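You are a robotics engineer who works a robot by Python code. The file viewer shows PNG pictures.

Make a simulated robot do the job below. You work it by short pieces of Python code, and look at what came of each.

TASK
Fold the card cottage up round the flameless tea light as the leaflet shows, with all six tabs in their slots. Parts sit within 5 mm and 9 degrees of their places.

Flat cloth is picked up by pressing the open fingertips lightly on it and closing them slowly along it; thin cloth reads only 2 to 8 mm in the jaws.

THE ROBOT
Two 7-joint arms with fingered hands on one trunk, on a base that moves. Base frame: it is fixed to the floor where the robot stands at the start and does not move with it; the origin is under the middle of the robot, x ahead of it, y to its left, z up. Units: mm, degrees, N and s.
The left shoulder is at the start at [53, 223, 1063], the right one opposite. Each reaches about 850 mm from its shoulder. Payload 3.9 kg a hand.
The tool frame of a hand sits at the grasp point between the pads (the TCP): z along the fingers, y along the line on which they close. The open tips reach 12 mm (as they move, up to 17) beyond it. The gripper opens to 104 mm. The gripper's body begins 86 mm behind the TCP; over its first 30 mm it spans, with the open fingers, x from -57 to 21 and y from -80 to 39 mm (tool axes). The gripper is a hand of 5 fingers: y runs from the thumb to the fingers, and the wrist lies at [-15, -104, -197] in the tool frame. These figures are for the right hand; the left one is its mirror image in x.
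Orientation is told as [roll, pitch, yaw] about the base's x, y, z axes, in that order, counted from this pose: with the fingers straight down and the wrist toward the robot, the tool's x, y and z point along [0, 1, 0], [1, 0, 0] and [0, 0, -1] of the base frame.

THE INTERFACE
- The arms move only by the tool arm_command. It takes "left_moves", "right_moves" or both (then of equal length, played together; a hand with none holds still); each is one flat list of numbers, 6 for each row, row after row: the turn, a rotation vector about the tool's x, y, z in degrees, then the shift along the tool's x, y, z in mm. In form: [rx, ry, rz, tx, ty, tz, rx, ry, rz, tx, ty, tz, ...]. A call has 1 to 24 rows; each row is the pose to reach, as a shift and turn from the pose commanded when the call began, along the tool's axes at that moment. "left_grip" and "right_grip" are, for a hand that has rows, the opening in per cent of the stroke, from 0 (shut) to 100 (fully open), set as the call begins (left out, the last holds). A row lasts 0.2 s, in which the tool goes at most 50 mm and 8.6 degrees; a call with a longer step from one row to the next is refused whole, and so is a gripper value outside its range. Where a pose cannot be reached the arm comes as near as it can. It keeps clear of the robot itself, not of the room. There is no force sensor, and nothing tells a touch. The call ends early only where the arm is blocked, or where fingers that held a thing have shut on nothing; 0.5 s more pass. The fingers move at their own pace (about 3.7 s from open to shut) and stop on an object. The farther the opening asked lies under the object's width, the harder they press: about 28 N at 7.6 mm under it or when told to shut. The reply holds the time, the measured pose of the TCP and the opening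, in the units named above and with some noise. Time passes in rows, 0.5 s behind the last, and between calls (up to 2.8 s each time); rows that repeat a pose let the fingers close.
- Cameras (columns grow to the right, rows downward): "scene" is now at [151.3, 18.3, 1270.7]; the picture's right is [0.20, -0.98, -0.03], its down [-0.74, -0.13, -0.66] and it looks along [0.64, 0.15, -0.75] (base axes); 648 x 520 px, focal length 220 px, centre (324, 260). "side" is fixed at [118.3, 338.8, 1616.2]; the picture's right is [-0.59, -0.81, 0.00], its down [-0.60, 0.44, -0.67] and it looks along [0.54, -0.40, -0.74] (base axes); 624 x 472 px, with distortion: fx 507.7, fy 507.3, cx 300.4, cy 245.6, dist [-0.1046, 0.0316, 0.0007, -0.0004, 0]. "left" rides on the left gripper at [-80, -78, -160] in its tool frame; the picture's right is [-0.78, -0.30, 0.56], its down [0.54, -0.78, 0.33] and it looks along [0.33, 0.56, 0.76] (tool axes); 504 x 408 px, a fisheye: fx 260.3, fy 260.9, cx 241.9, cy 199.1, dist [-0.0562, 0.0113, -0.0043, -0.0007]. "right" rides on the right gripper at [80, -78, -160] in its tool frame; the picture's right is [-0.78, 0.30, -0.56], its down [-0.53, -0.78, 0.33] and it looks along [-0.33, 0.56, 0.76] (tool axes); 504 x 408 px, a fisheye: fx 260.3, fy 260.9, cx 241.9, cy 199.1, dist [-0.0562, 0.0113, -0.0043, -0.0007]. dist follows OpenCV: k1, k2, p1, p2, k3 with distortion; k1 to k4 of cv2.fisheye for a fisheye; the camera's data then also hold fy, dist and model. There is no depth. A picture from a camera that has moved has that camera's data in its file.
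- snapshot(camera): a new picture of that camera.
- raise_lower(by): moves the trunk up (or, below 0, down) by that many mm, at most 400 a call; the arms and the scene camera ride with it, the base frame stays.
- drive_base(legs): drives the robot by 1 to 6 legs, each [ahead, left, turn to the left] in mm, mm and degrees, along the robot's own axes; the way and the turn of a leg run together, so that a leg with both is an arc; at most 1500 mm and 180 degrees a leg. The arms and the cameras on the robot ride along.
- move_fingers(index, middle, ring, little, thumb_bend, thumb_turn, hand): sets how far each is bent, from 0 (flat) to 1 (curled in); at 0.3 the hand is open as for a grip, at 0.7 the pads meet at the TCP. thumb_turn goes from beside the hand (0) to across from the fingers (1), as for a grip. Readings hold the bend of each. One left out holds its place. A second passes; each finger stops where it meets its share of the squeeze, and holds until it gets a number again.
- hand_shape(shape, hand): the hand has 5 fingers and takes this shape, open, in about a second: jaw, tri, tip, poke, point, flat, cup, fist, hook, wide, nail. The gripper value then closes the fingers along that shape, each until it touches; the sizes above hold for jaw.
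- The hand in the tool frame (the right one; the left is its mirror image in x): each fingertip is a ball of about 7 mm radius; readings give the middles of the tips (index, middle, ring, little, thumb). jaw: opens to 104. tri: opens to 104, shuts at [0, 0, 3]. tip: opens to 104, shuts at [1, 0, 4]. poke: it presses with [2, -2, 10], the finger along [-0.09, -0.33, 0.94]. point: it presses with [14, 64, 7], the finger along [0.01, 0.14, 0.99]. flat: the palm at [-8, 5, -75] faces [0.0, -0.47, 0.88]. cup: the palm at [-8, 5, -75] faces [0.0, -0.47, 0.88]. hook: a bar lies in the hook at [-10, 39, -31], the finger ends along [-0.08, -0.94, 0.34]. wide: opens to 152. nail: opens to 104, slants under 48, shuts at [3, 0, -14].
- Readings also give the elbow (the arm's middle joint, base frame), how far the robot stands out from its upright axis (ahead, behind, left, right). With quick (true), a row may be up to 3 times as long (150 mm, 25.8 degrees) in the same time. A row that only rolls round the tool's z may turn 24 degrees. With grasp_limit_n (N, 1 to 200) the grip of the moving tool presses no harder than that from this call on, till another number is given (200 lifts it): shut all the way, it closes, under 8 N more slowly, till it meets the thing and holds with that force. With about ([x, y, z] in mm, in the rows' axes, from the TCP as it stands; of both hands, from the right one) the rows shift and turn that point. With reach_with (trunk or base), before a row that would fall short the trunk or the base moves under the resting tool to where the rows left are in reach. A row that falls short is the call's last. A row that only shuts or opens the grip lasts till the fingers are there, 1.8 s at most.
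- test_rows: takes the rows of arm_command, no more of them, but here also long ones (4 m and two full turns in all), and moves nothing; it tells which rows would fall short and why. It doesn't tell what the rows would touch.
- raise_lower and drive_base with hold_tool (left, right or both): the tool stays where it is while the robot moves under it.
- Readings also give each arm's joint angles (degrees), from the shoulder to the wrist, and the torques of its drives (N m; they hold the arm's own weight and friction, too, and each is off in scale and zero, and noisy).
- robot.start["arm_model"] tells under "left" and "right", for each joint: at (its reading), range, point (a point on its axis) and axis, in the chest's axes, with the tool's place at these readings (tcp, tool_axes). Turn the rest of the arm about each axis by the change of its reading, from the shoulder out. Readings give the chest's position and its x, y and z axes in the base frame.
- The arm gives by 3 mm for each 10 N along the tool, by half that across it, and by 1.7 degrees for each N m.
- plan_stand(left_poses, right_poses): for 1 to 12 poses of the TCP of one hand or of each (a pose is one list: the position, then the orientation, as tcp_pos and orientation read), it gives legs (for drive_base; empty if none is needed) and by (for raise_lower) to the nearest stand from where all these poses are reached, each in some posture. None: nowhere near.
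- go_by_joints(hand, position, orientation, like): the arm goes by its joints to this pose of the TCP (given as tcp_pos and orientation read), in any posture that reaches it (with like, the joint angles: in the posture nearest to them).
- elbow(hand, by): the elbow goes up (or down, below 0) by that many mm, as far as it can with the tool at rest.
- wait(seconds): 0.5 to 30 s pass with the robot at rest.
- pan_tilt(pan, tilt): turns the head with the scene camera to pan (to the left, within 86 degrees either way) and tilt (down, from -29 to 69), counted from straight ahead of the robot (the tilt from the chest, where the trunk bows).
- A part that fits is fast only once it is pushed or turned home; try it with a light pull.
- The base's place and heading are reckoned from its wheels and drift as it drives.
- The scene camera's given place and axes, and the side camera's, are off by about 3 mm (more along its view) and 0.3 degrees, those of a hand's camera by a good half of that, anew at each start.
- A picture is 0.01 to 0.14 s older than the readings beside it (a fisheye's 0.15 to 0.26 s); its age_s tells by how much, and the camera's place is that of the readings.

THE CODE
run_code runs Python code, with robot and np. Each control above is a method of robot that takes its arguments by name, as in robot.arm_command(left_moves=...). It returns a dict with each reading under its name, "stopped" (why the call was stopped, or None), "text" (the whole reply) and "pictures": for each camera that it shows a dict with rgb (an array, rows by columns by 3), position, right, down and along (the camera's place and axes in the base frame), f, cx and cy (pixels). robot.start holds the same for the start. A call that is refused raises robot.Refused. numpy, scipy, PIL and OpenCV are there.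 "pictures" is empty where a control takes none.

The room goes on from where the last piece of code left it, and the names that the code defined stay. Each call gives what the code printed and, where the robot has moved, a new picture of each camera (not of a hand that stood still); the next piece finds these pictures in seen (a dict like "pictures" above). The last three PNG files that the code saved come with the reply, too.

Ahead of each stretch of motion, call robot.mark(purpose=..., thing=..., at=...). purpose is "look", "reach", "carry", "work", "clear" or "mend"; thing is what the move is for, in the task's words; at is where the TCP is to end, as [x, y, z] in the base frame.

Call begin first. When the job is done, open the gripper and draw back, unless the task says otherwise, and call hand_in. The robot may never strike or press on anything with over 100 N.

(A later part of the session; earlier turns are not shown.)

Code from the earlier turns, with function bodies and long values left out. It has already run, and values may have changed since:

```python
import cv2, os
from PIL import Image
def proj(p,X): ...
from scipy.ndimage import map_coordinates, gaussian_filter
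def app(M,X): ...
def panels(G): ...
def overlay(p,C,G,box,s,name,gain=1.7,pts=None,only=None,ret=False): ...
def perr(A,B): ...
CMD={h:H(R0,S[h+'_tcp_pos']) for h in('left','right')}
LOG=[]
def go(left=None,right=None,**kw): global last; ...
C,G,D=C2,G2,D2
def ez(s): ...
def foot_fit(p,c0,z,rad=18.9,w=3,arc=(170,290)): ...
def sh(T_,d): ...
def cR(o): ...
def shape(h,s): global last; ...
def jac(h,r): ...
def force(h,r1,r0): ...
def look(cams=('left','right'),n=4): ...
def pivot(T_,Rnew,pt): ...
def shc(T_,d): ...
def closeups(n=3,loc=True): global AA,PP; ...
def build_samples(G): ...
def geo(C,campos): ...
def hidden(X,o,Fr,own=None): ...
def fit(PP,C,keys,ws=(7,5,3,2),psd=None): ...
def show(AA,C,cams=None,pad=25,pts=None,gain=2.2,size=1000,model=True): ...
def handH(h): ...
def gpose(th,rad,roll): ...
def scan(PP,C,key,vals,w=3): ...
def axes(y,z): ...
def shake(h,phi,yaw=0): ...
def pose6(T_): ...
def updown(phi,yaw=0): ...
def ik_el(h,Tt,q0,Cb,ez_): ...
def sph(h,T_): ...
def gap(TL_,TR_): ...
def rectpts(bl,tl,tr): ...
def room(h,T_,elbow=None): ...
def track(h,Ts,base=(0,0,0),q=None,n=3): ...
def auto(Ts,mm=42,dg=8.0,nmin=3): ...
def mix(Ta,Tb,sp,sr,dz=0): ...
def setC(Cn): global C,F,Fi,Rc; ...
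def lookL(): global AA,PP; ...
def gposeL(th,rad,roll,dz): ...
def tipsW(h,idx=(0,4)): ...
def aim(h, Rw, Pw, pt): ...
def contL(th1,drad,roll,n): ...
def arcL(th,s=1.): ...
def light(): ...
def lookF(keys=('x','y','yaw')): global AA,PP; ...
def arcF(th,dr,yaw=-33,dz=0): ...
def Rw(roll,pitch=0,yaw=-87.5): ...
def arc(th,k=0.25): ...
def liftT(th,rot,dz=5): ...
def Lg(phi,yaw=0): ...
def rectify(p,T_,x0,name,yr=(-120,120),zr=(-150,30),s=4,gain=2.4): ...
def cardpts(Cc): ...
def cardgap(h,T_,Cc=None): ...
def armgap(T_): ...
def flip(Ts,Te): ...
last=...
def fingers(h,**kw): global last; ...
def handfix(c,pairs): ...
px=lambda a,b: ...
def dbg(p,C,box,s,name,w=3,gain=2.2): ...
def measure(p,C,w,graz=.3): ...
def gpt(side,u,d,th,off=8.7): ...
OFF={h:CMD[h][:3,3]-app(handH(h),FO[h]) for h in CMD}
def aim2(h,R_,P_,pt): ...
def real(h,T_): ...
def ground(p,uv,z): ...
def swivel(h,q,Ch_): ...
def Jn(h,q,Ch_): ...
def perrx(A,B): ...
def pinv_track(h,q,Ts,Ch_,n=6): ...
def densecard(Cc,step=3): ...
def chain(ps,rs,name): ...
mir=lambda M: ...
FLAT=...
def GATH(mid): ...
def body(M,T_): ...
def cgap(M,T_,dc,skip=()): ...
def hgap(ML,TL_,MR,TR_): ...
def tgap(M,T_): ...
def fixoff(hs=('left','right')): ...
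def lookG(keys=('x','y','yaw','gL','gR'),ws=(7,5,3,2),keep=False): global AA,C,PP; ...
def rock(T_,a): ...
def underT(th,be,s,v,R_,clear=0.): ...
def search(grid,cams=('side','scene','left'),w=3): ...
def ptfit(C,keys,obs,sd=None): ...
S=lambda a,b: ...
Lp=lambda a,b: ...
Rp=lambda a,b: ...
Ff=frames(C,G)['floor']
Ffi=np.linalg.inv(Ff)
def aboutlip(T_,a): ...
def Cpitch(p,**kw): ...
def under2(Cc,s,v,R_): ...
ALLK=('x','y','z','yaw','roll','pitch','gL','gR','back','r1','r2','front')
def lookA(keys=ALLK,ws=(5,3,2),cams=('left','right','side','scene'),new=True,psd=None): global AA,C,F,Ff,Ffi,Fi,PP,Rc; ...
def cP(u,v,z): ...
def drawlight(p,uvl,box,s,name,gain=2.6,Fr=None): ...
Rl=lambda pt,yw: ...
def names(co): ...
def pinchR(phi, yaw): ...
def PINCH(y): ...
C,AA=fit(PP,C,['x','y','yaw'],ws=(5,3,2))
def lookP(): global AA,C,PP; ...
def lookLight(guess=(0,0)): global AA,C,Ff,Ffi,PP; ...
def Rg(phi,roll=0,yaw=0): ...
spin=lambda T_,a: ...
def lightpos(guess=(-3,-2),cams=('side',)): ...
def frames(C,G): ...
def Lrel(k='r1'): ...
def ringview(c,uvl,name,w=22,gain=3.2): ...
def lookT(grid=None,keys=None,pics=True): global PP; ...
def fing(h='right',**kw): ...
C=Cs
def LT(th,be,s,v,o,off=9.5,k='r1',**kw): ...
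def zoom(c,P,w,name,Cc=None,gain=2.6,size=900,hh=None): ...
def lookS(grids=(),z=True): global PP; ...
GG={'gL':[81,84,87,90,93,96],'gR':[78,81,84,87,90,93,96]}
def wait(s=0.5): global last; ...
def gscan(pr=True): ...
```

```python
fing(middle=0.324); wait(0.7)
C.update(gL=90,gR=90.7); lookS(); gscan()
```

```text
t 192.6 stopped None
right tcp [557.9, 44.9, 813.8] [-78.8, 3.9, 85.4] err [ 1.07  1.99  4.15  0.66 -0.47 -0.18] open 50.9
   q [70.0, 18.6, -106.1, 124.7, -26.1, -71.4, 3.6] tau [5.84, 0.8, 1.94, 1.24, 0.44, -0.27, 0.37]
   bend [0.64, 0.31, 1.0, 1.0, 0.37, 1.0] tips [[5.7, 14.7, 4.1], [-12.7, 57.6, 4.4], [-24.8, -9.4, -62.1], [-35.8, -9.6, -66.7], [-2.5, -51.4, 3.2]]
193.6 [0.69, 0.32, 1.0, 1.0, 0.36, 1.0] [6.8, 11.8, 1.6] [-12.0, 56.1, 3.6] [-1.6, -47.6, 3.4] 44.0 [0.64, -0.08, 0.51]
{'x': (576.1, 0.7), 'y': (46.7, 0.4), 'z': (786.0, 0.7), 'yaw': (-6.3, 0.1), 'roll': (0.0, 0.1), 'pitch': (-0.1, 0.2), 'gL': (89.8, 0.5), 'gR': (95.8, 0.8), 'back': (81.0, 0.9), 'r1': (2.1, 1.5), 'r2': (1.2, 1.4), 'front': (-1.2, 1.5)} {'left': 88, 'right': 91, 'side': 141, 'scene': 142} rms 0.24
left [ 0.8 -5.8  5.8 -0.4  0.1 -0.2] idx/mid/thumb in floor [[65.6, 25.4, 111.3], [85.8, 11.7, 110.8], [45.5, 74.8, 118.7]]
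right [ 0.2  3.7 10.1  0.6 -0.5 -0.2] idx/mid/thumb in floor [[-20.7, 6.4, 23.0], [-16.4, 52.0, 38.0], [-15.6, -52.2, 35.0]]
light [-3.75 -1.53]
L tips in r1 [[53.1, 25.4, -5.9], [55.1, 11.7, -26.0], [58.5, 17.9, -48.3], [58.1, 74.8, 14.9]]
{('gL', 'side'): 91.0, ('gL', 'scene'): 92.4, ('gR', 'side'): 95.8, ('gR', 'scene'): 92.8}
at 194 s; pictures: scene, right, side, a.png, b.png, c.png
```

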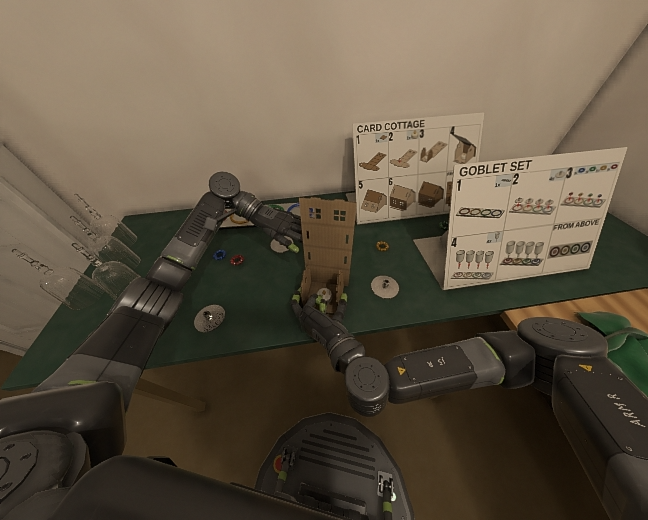

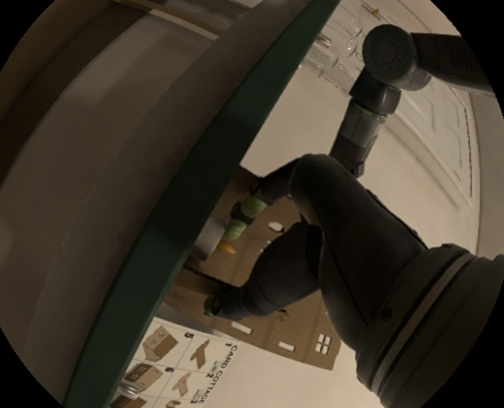

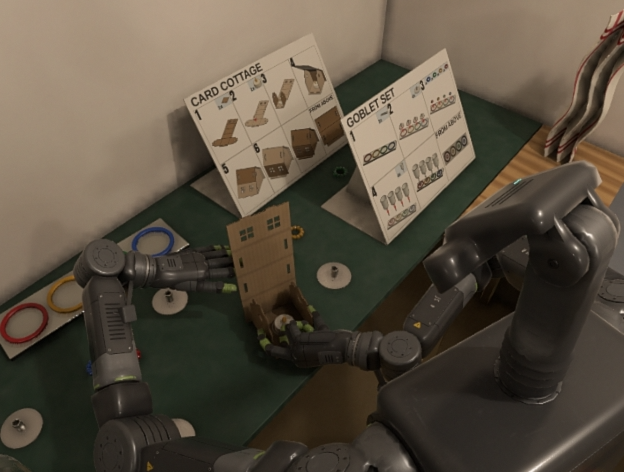

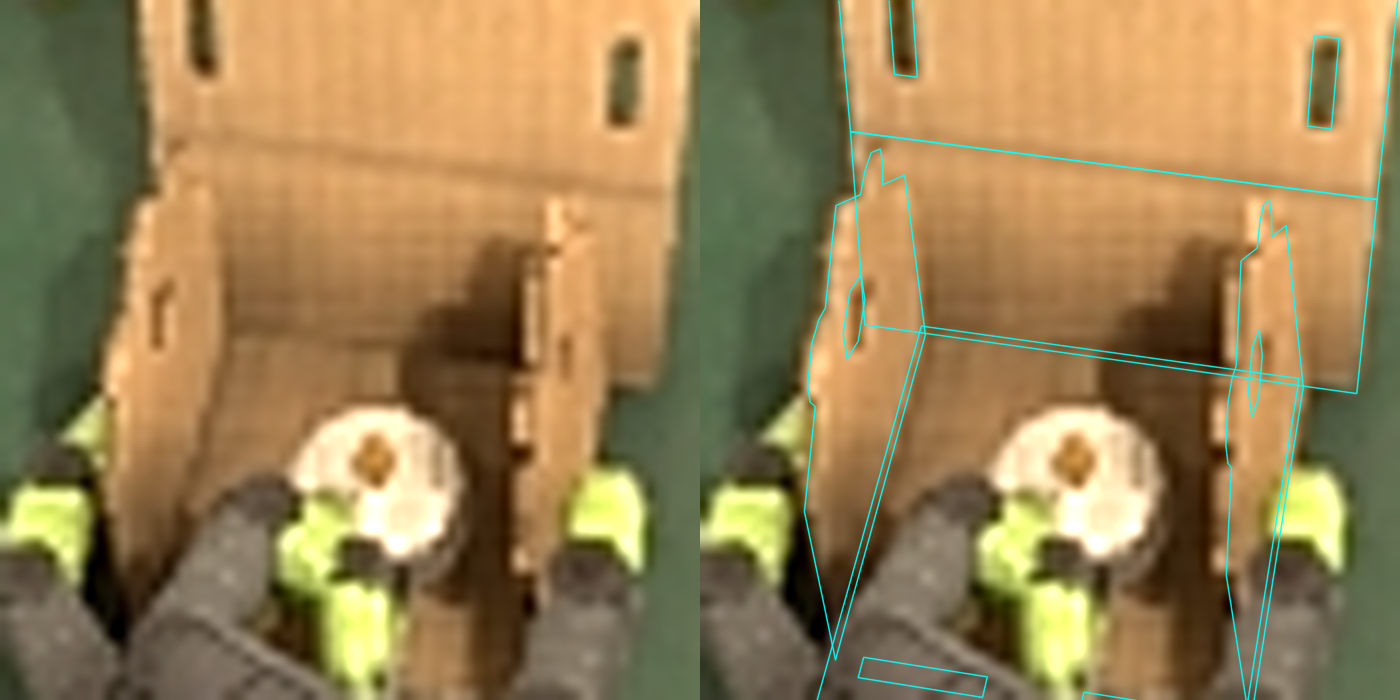

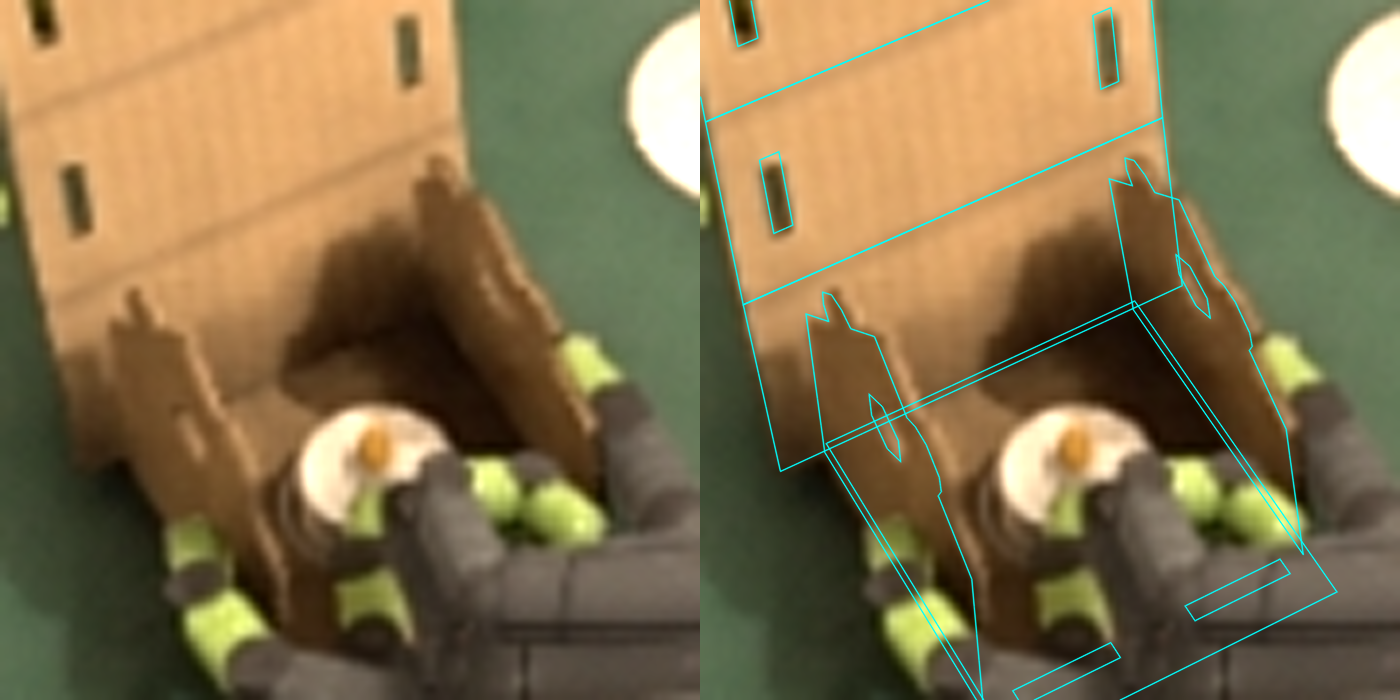

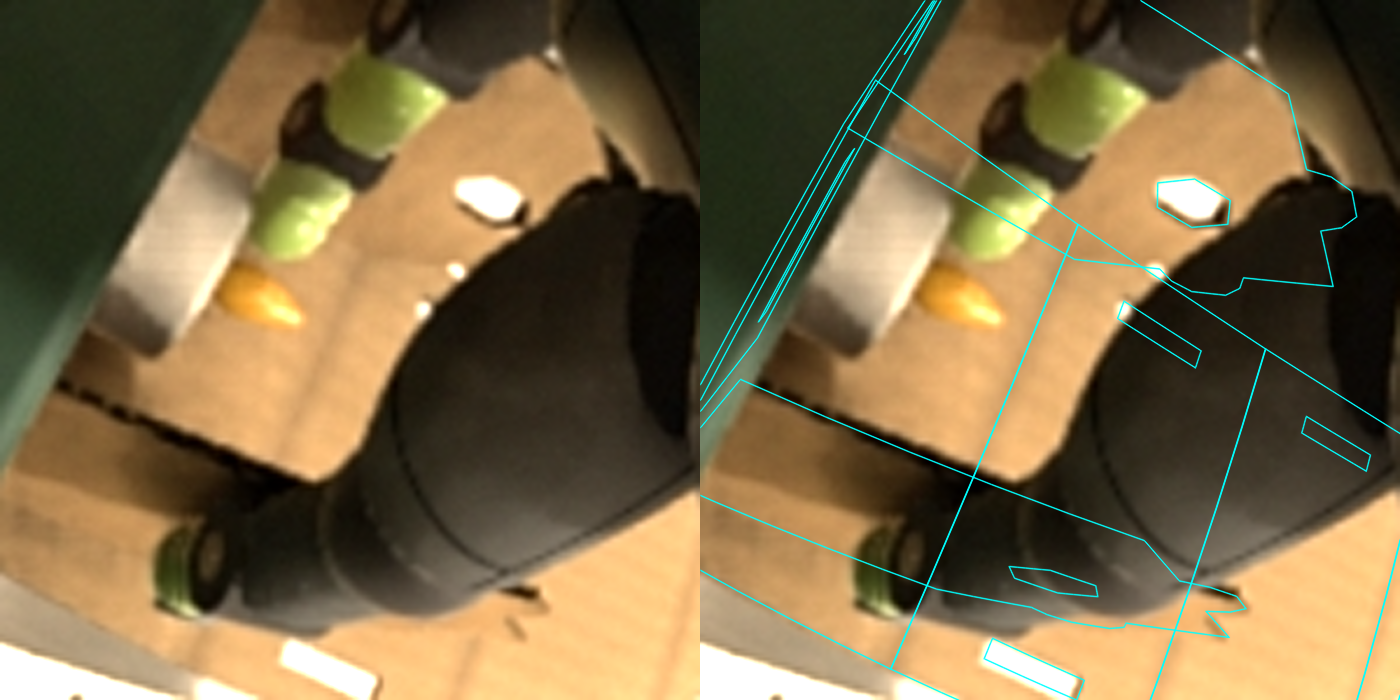

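```python
fing(index=0.625,thumb_bend=0.390); wait(0.7)
C.update(gL=90,gR=90.); lookS(); gscan()
```

```text
t 194.8 stopped None
right tcp [557.1, 43.5, 813.7] [-78.8, 4.0, 85.4] err [ 0.27  0.59  4.05  0.56 -0.46 -0.18] open 52.0
   q [70.0, 18.6, -106.1, 124.7, -25.9, -71.4, 3.5] tau [6.29, 0.11, 2.65, 1.22, 0.23, -0.26, 0.36]
   bend [0.66, 0.31, 1.0, 1.0, 0.38, 1.0] tips [[6.2, 16.6, 0.0], [-11.9, 57.4, 2.5], [-24.8, -9.4, -62.1], [-35.8, -9.6, -66.7], [-3.0, -49.0, 3.3]]
195.8 [0.67, 0.32, 1.0, 1.0, 0.37, 1.0] [8.1, 14.4, 0.9] [-11.9, 57.4, 2.5] [-2.5, -44.2, 3.6] 44.8 [0.67, -0.03, 0.5]
{'x': (576.9, 0.7), 'y': (46.5, 0.4), 'z': (785.6, 0.7), 'yaw': (-6.2, 0.1), 'roll': (0.0, 0.1), 'pitch': (-0.2, 0.2), 'gL': (89.2, 0.4), 'gR': (97.4, 0.7), 'back': (81.6, 0.9), 'r1': (2.0, 1.5), 'r2': (0.8, 1.4), 'front': (-1.3, 1.5)} {'left': 95, 'right': 97, 'side': 140, 'scene': 142} rms 0.23
left [ 0.9 -6.3  5.5 -0.4  0.2 -0.2] idx/mid/thumb in floor [[65.2, 25.0, 111.4], [85.3, 11.3, 110.8], [45.2, 74.4, 118.8]]
right [ 0.   3.5 10.   0.6 -0.6 -0.2] idx/mid/thumb in floor [[-22.6, 8.8, 22.1], [-18.4, 53.1, 38.4], [-16.3, -48.9, 36.0]]
light [-3.23 -3.7 ]
L tips in r1 [[53.1, 25.0, -6.5], [54.8, 11.3, -26.6], [57.9, 17.5, -49.0], [58.2, 74.4, 14.1]]
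{('gL', 'side'): 90.4, ('gL', 'scene'): 91.1, ('gR', 'side'): 97.4, ('gR', 'scene'): 94.3}
at 196 s; pictures: scene, side, a.png, b.png, c.png
```

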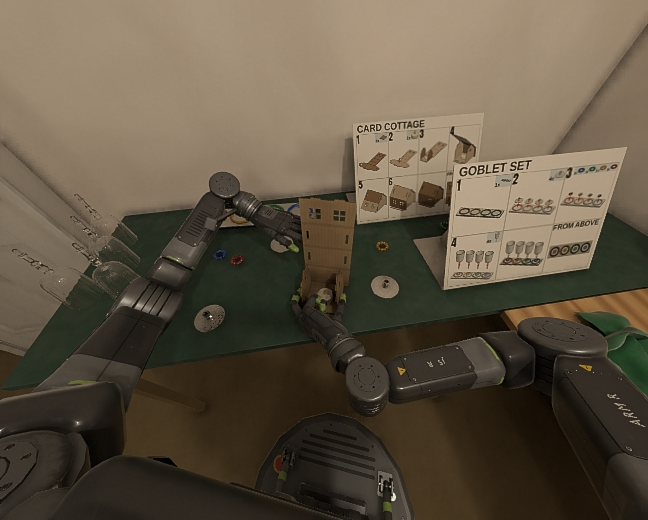

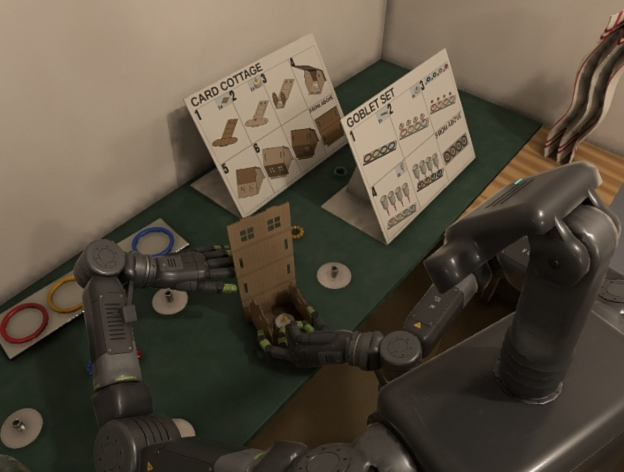

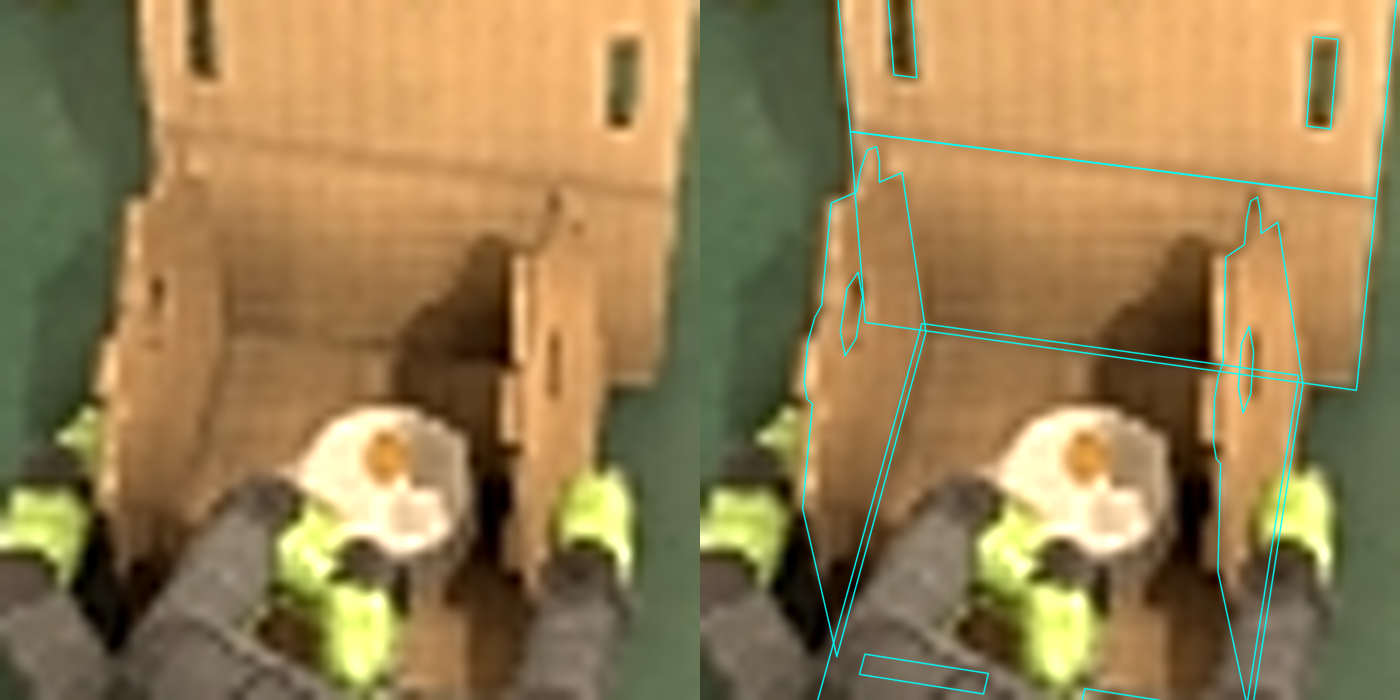

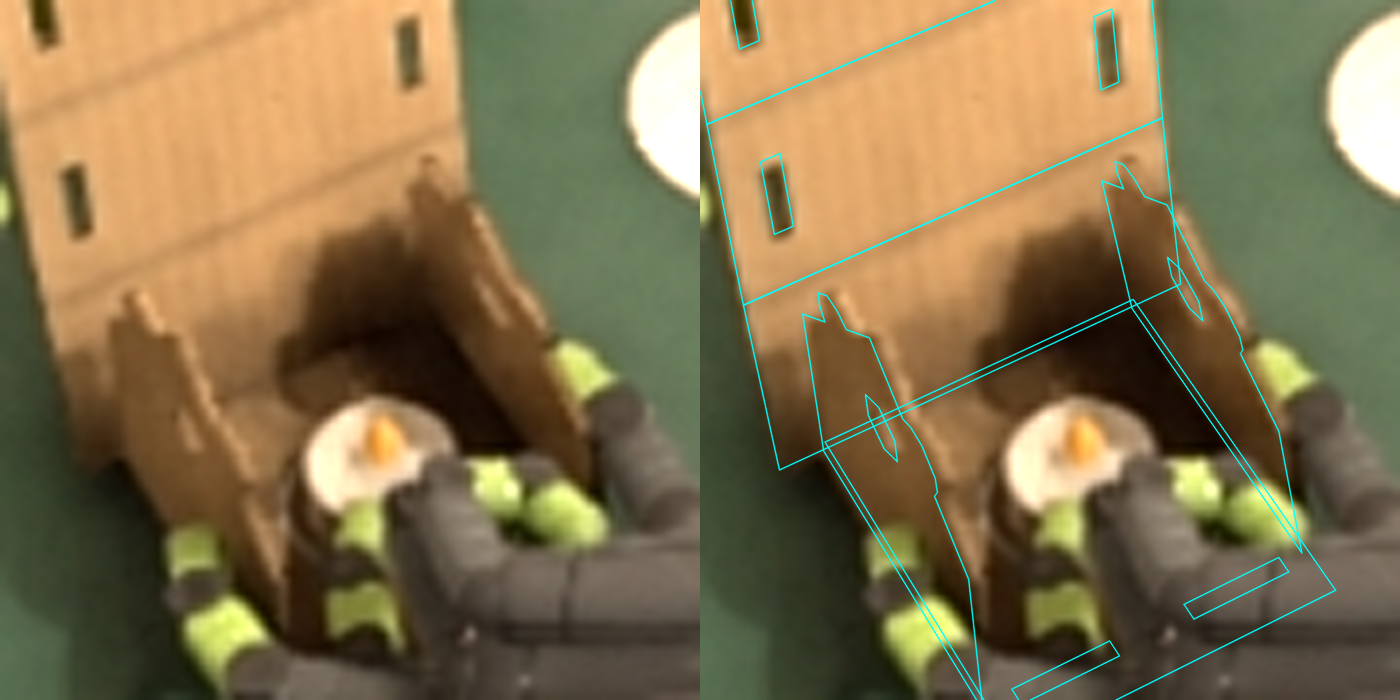

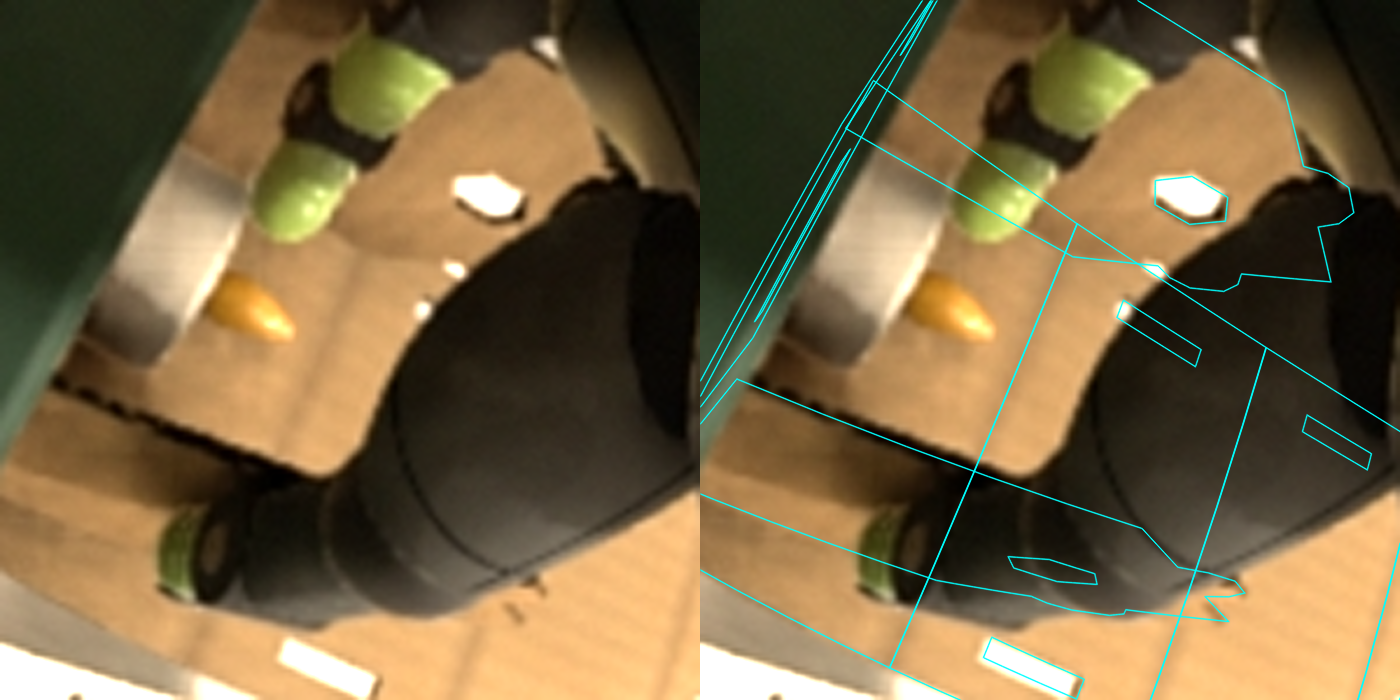

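```python
def tipview(c,P,uvl,w,name,gain=3.0,size=800):
    p=AA[c]; u=proj(p,app(Ff,[-10,0,18])); b=(int(u[0])-w,int(u[1])-w,int(u[0])+w,int(u[1])+w); s=size/2/w
    a=overlay(p,None,G,b,s,name,gain,ret=True); a2=overlay(p,None,G,b,s,name,gain,ret=True,pts=app(Ff,np.array(P,float))); t=np.linspace(0,2*np.pi,60)
    for (cu,cv,z,r_,col) in((0,0,1.2,20.3,(255,0,255)),(*uvl,18.2,18.4,(0,255,255))):
        for u_ in (proj(p,app(Ff,np.c_[cu+r_*np.cos(t),cv+r_*np.sin(t),np.full(60,z)]))-b[:2]+.5)*s-.5: cv2.circle(a2,(int(u_[0]),int(u_[1])),2,col,-1)
    Image.fromarray(np.hstack([a,a2])).save(name); return b,s
P=app(Ffi,tipsW('right',(0,))); l=lightpos()
print(tipview('side',P,l,22,'a.png'),tipview('scene',P,l,16,'b.png'),tipview('right',P,l,40,'c.png'))
```

```text
((262, 302, 306, 346), 18.181818181818183) ((306, 280, 338, 312), 25.0) ((176, 196, 256, 276), 10.0)
at 196 s; pictures: a.png, b.png, c.png
```

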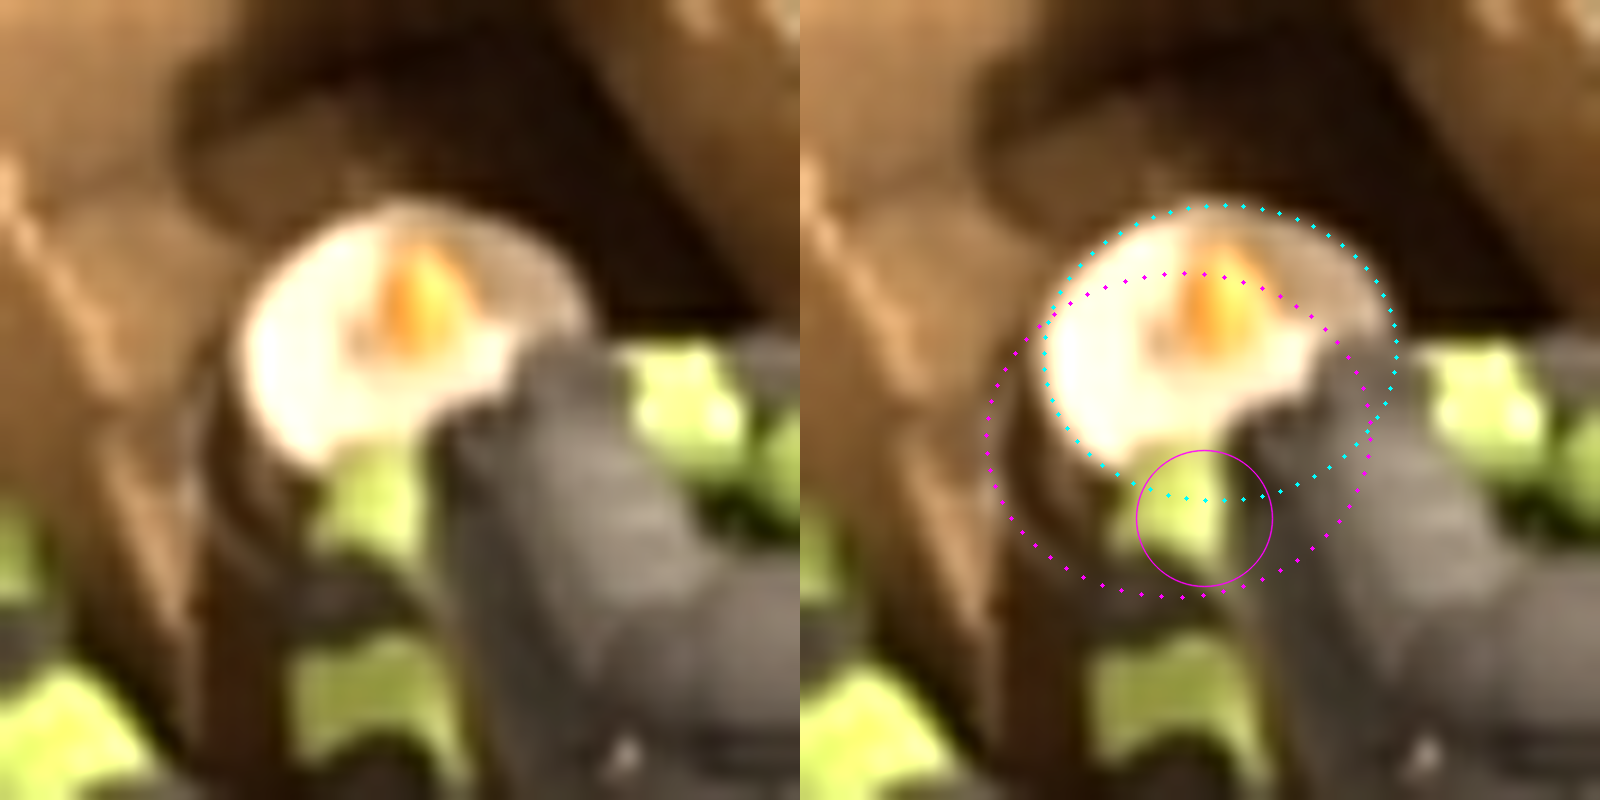

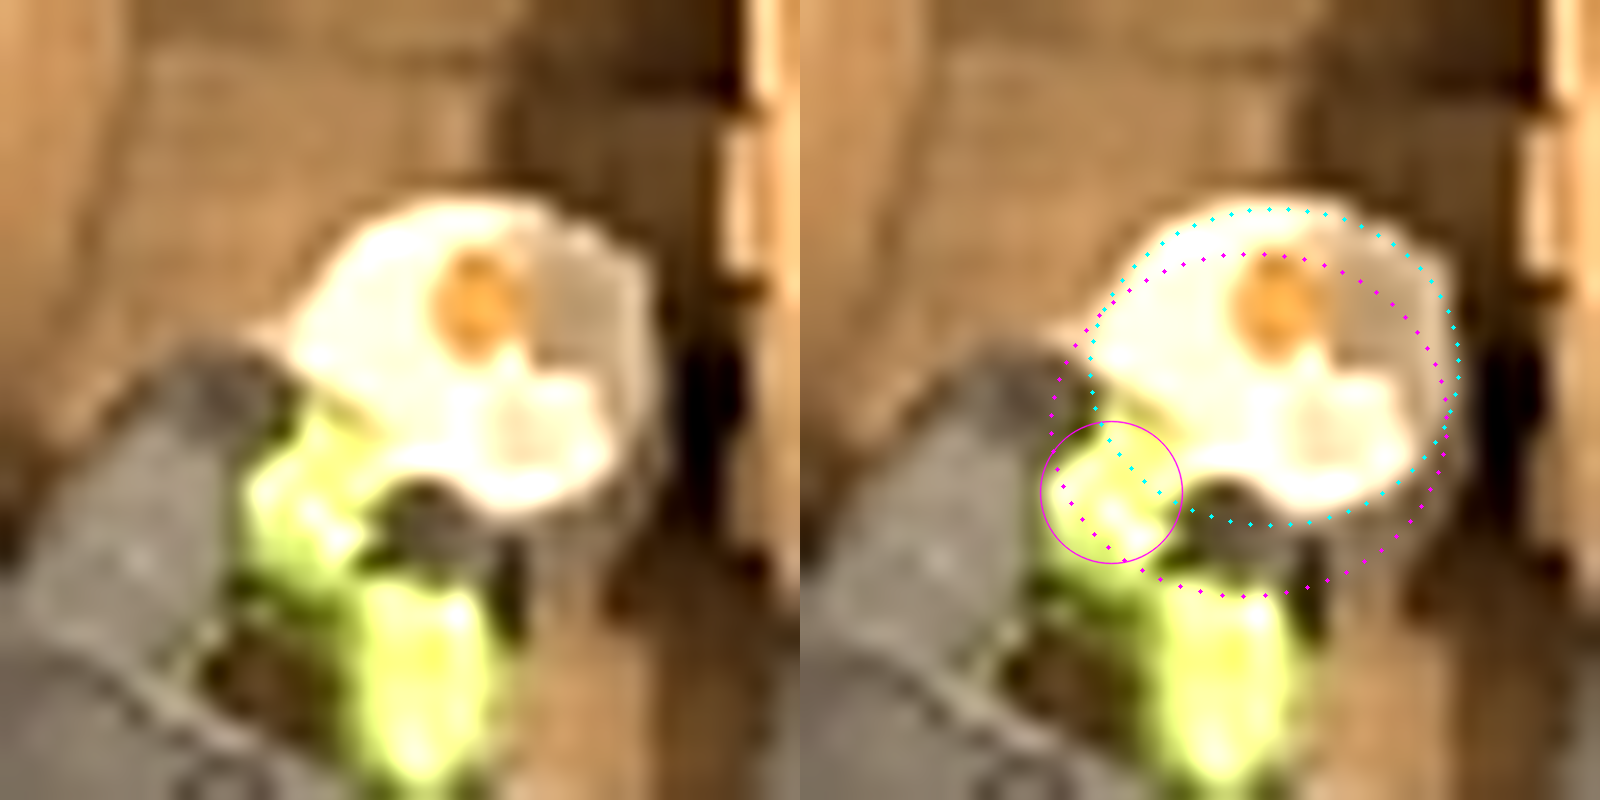

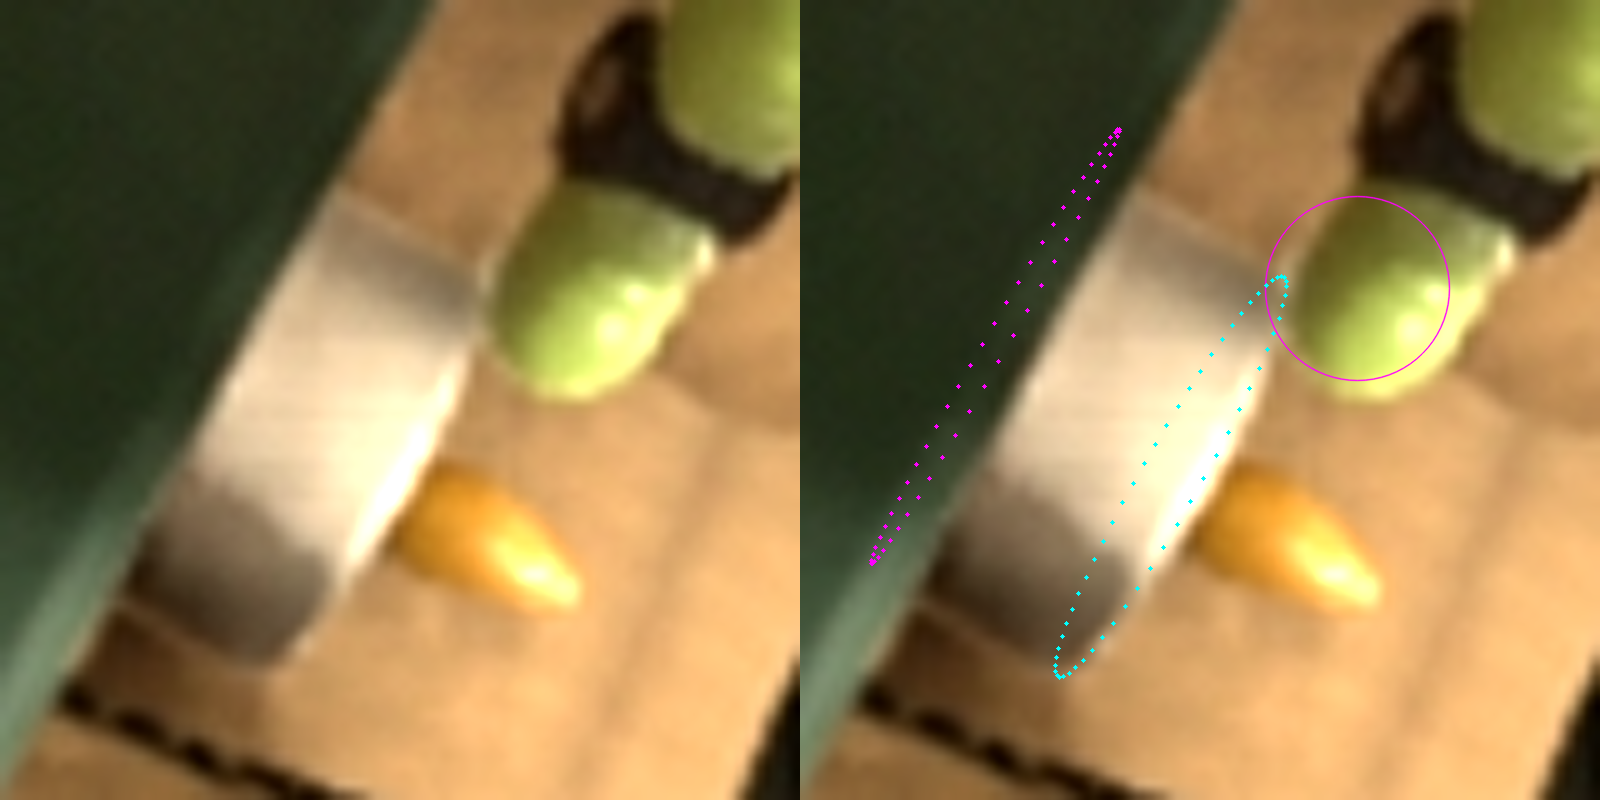

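```python
fixoff(('left',)); print(OFF)
print(perr(LT(81.6,2,53,25,(0,-20,-99),off=6.5),CMD['left']))
```

```text
{'left': array([ 2.65,  1.82, -6.64]), 'right': array([ 1.54, -0.38, -3.18])}
[-0.39 -0.63  0.7   0.    0.    0.18]
at 196 s; pictures: none, as the robot has not moved
```

```python
n=6; e=ez(np.arange(1,n+1)/n)
Ls=[LT(81.6-31.6*x,2-3*x,53-14*x,25,(0,-20,-99),off=6.5+1.5*x) for x in e]
print([tgap(FLAT,real('left',T)) for T in Ls])
assert min(min(tgap(FLAT,real('left',T))[0],tgap(FLAT,real('left',T))[2]) for T in Ls)>8
R_c=CMD['right'].copy(); dz=[1.5,3.5,5.5,7.5,9,10,10.8,11.5,12]
robot.mark(purpose='mend',thing='hold on the tea light',at=[float(x) for x in R_c[:3,3]+[0,0,12]])
go(left=Ls,right=[sh(R_c,(0,0,d)) for d in dz])
C.update(back=50,r1=-1); PP=look(('left','right','side','scene'),4)
search({'back':[44,47,50,53],'r1':[-3,0,3],'pitch':[0,-2,-4]})
lookA(ALLK,new=False); print(lightpos()); Lrel(); gscan()
```

```text
[(97, 'idx0', 99, 'palmL0'), (90, 'idx0', 90, 'palmL0'), (81, 'idx0', 79, 'palmL0'), (71, 'idx0', 69, 'palmL0'), (63, 'idx0', 61, 'palmM0'), (60, 'idx0', 58, 'palmM0')]
t 197.8 stopped None
left tcp [727.5, 133.5, 796.9] [0.0, -20.2, -105.0] err [-1.33 -2.2   2.8  -0.19  0.05  0.18] open 38.3
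   q [66.7, 27.5, -32.5, 49.5, 99.7, -97.8, -85.6] tau [19.41, 3.26, 3.73, 4.94, 1.19, 0.01, -0.03]
   bend [0.0, 0.0, 0.01, 0.0, 0.32, 0.01] tips [[-12.3, 96.2, -23.9], [9.8, 105.6, -19.9], [31.1, 96.7, -24.0], [54.8, 75.2, -36.8], [-40.1, 56.1, -46.7]]
right tcp [558.1, 43.3, 823.0] [-78.2, 4.4, 85.3] err [ 1.27  0.39  1.35  0.21  0.16 -0.33] open 56.6
   q [71.7, 18.3, -105.8, 125.9, -23.6, -72.6, 3.1] tau [9.67, -1.3, 5.28, 3.01, -1.08, 0.12, 0.12]
   bend [0.62, 0.33, 1.0, 1.0, 0.4, 0.99] tips [[6.7, 20.6, 1.5], [-9.8, 55.1, 5.6], [-24.8, -9.4, -62.1], [-35.8, -9.6, -66.7], [-1.2, -49.6, 1.1]]
[(308, (53, 3, 0)), (305, (50, 3, -2)), (299, (47, 3, -4)), (297, (53, 0, -2))]
{'x': (575.2, 0.6), 'y': (43.7, 0.4), 'z': (790.6, 0.7), 'yaw': (-7.7, 0.1), 'roll': (-0.6, 0.1), 'pitch': (2.3, 0.2), 'gL': (89.4, 0.5), 'gR': (93.1, 0.8), 'back': (52.9, 0.6), 'r1': (3.1, 1.0), 'r2': (-0.9, 1.4), 'front': (0.0, 2.1)} {'left': 78, 'right': 132, 'side': 137, 'scene': 136} rms 0.22
left [ 0.1 -5.1  6.2 -0.4  0.   0. ] idx/mid/thumb in floor [[110.9, 30.3, 71.4], [131.5, 17.3, 71.7], [89.0, 79.0, 78.4]]
right [ 0.9  3.4  5.4  0.2 -0.  -0.3] idx/mid/thumb in floor [[-21.2, 17.2, 24.6], [-16.2, 53.0, 37.8], [-16.9, -52.2, 37.2]]
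[-1.91 -4.05]
L tips in r1 [[36.7, 30.3, -12.3], [48.5, 17.3, -29.2], [62.4, 24.2, -46.7], [30.3, 79.0, 9.9]]
{('gL', 'side'): 91.1, ('gL', 'scene'): 91.3, ('gR', 'side'): 91.2, ('gR', 'scene'): 91.0}
at 198 s; pictures: scene, right, left, side, a.png, b.png, c.png
```

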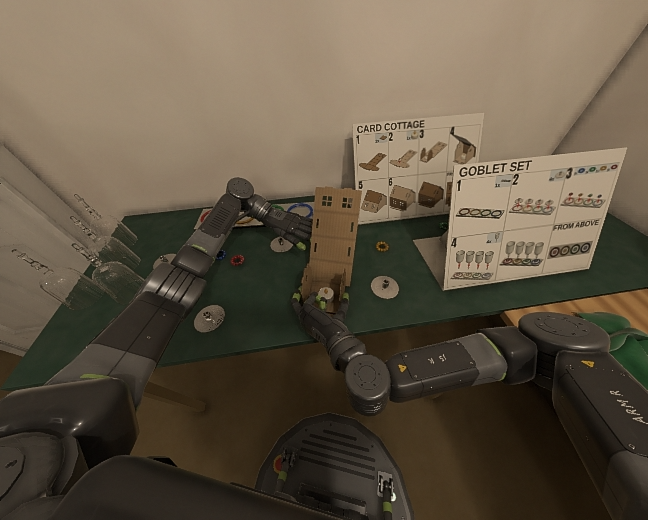

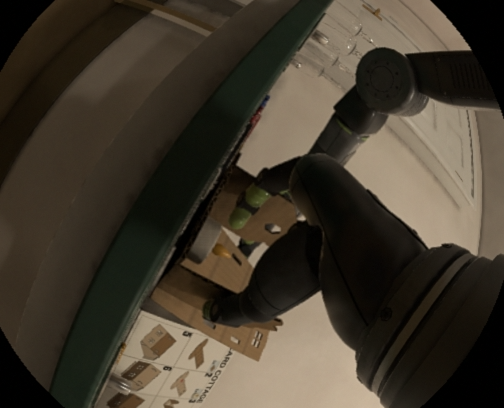

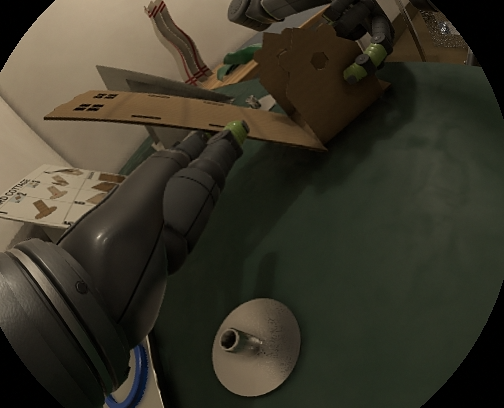

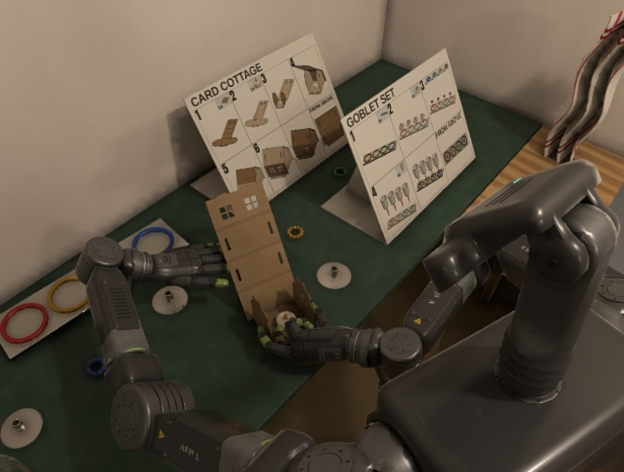

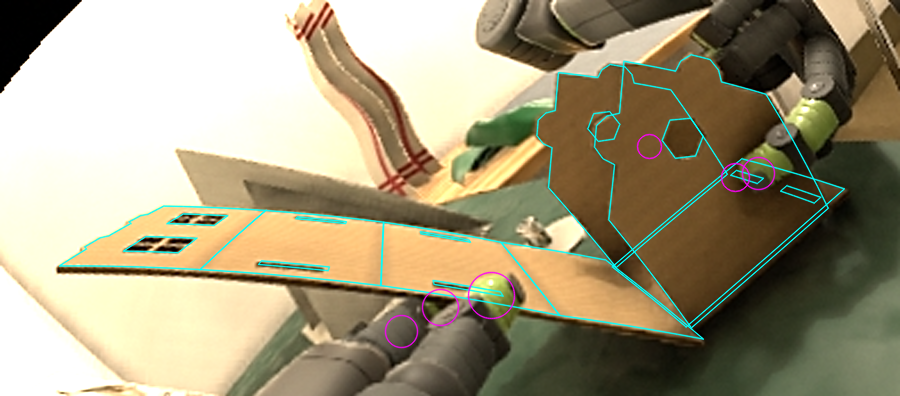

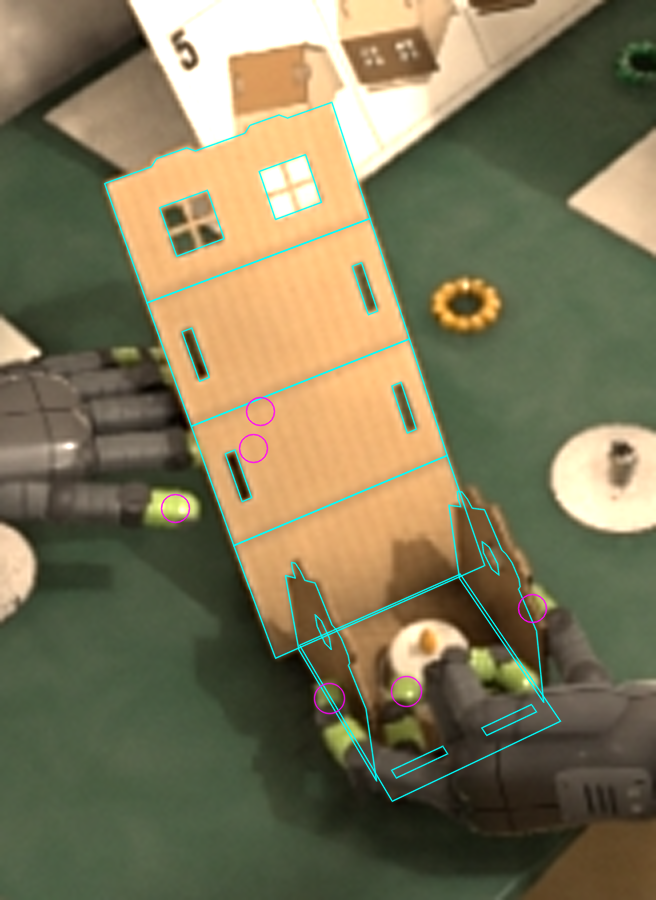

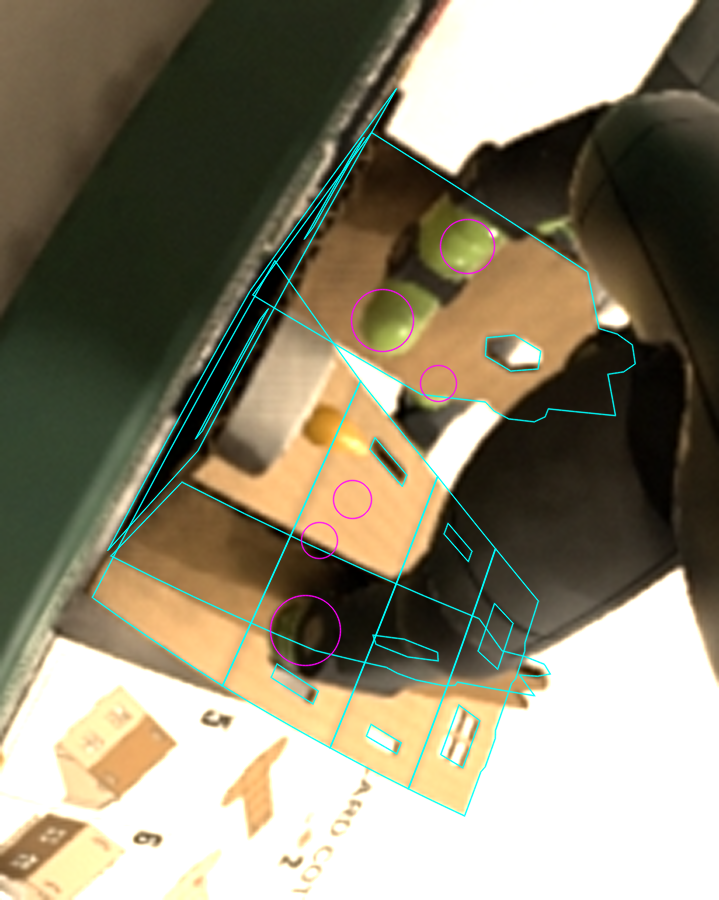

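```python
fing(middle=0.335,thumb_bend=0.455); wait(0.8)
C.update(gL=96,gR=99,z=787.5,pitch=1.5); PP=look(('left','right','side','scene'),4)
search({'z':[786,788,790],'y':C['y']+np.array([0,3,6]),'yaw':C['yaw']+np.array([-2,0,2]),'back':[50,52,54]})
search({'gL':[90,93,96,99,102],'gR':[93,96,99,102,105]})
lookA(ALLK,new=False); print(lightpos()); Lrel()
```

```text
t 198.7 stopped None
right tcp [558.1, 43.2, 822.9] [-78.2, 4.4, 85.3] err [ 1.27  0.29  1.25  0.21  0.16 -0.33] open 43.1
   q [71.7, 18.3, -105.8, 125.9, -23.6, -72.6, 3.1] tau [9.18, -1.96, 5.2, 2.9, -1.13, 0.16, 0.17]
   bend [0.62, 0.34, 1.0, 1.0, 0.46, 0.99] tips [[7.7, 20.0, 0.6], [-10.5, 54.2, 4.2], [-24.8, -9.4, -62.1], [-35.8, -9.6, -66.7], [0.3, -37.2, 3.3]]
199.7 [0.62, 0.34, 1.0, 1.0, 0.46, 0.99] [7.7, 20.0, 0.6] [-10.5, 54.2, 4.2] [0.3, -37.2, 3.3] 43.1 [-1.14, 0.11, 0.17]
[(420, (790, np.float64(49.73992769969125), np.float64(-9.702590027543039), 50)), (407, (788, np.float64(49.73992769969125), np.float64(-9.702590027543039), 52)), (405, (788, np.float64(46.73992769969125), np.float64(-9.702590027543039), 50)), (402, (788, np.float64(49.73992769969125), np.float64(-9.702590027543039), 50))]
[(510, (102, 105)), (490, (102, 102)), (477, (102, 99)), (474, (99, 105))]
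{'x': (575.2, 0.5), 'y': (51.9, 0.3), 'z': (790.2, 0.6), 'yaw': (-7.6, 0.1), 'roll': (2.1, 0.1), 'pitch': (1.0, 0.2), 'gL': (100.5, 0.2), 'gR': (99.4, 0.5), 'back': (51.6, 0.6), 'r1': (0.7, 1.3), 'r2': (1.0, 1.5), 'front': (-0.9, 1.9)} {'left': 81, 'right': 126, 'side': 189, 'scene': 152} rms 0.22
left [-0.8 -6.   6.3 -0.4 -0.   0.1] idx/mid/thumb in floor [[112.8, 24.2, 68.3], [133.4, 11.2, 68.7], [91.1, 73.2, 73.6]]
right [ 0.1  3.4  6.   0.2 -0.1 -0.3] idx/mid/thumb in floor [[-21.4, 9.5, 24.6], [-16.2, 45.7, 37.8], [-14.7, -46.3, 37.8]]
[-1.46 -4.34]
L tips in r1 [[36.1, 24.2, -12.0], [49.0, 11.2, -28.0], [63.4, 18.1, -45.2], [27.0, 73.2, 8.4]]
at 200 s; pictures: scene, right, side, a.png, b.png, c.png
```

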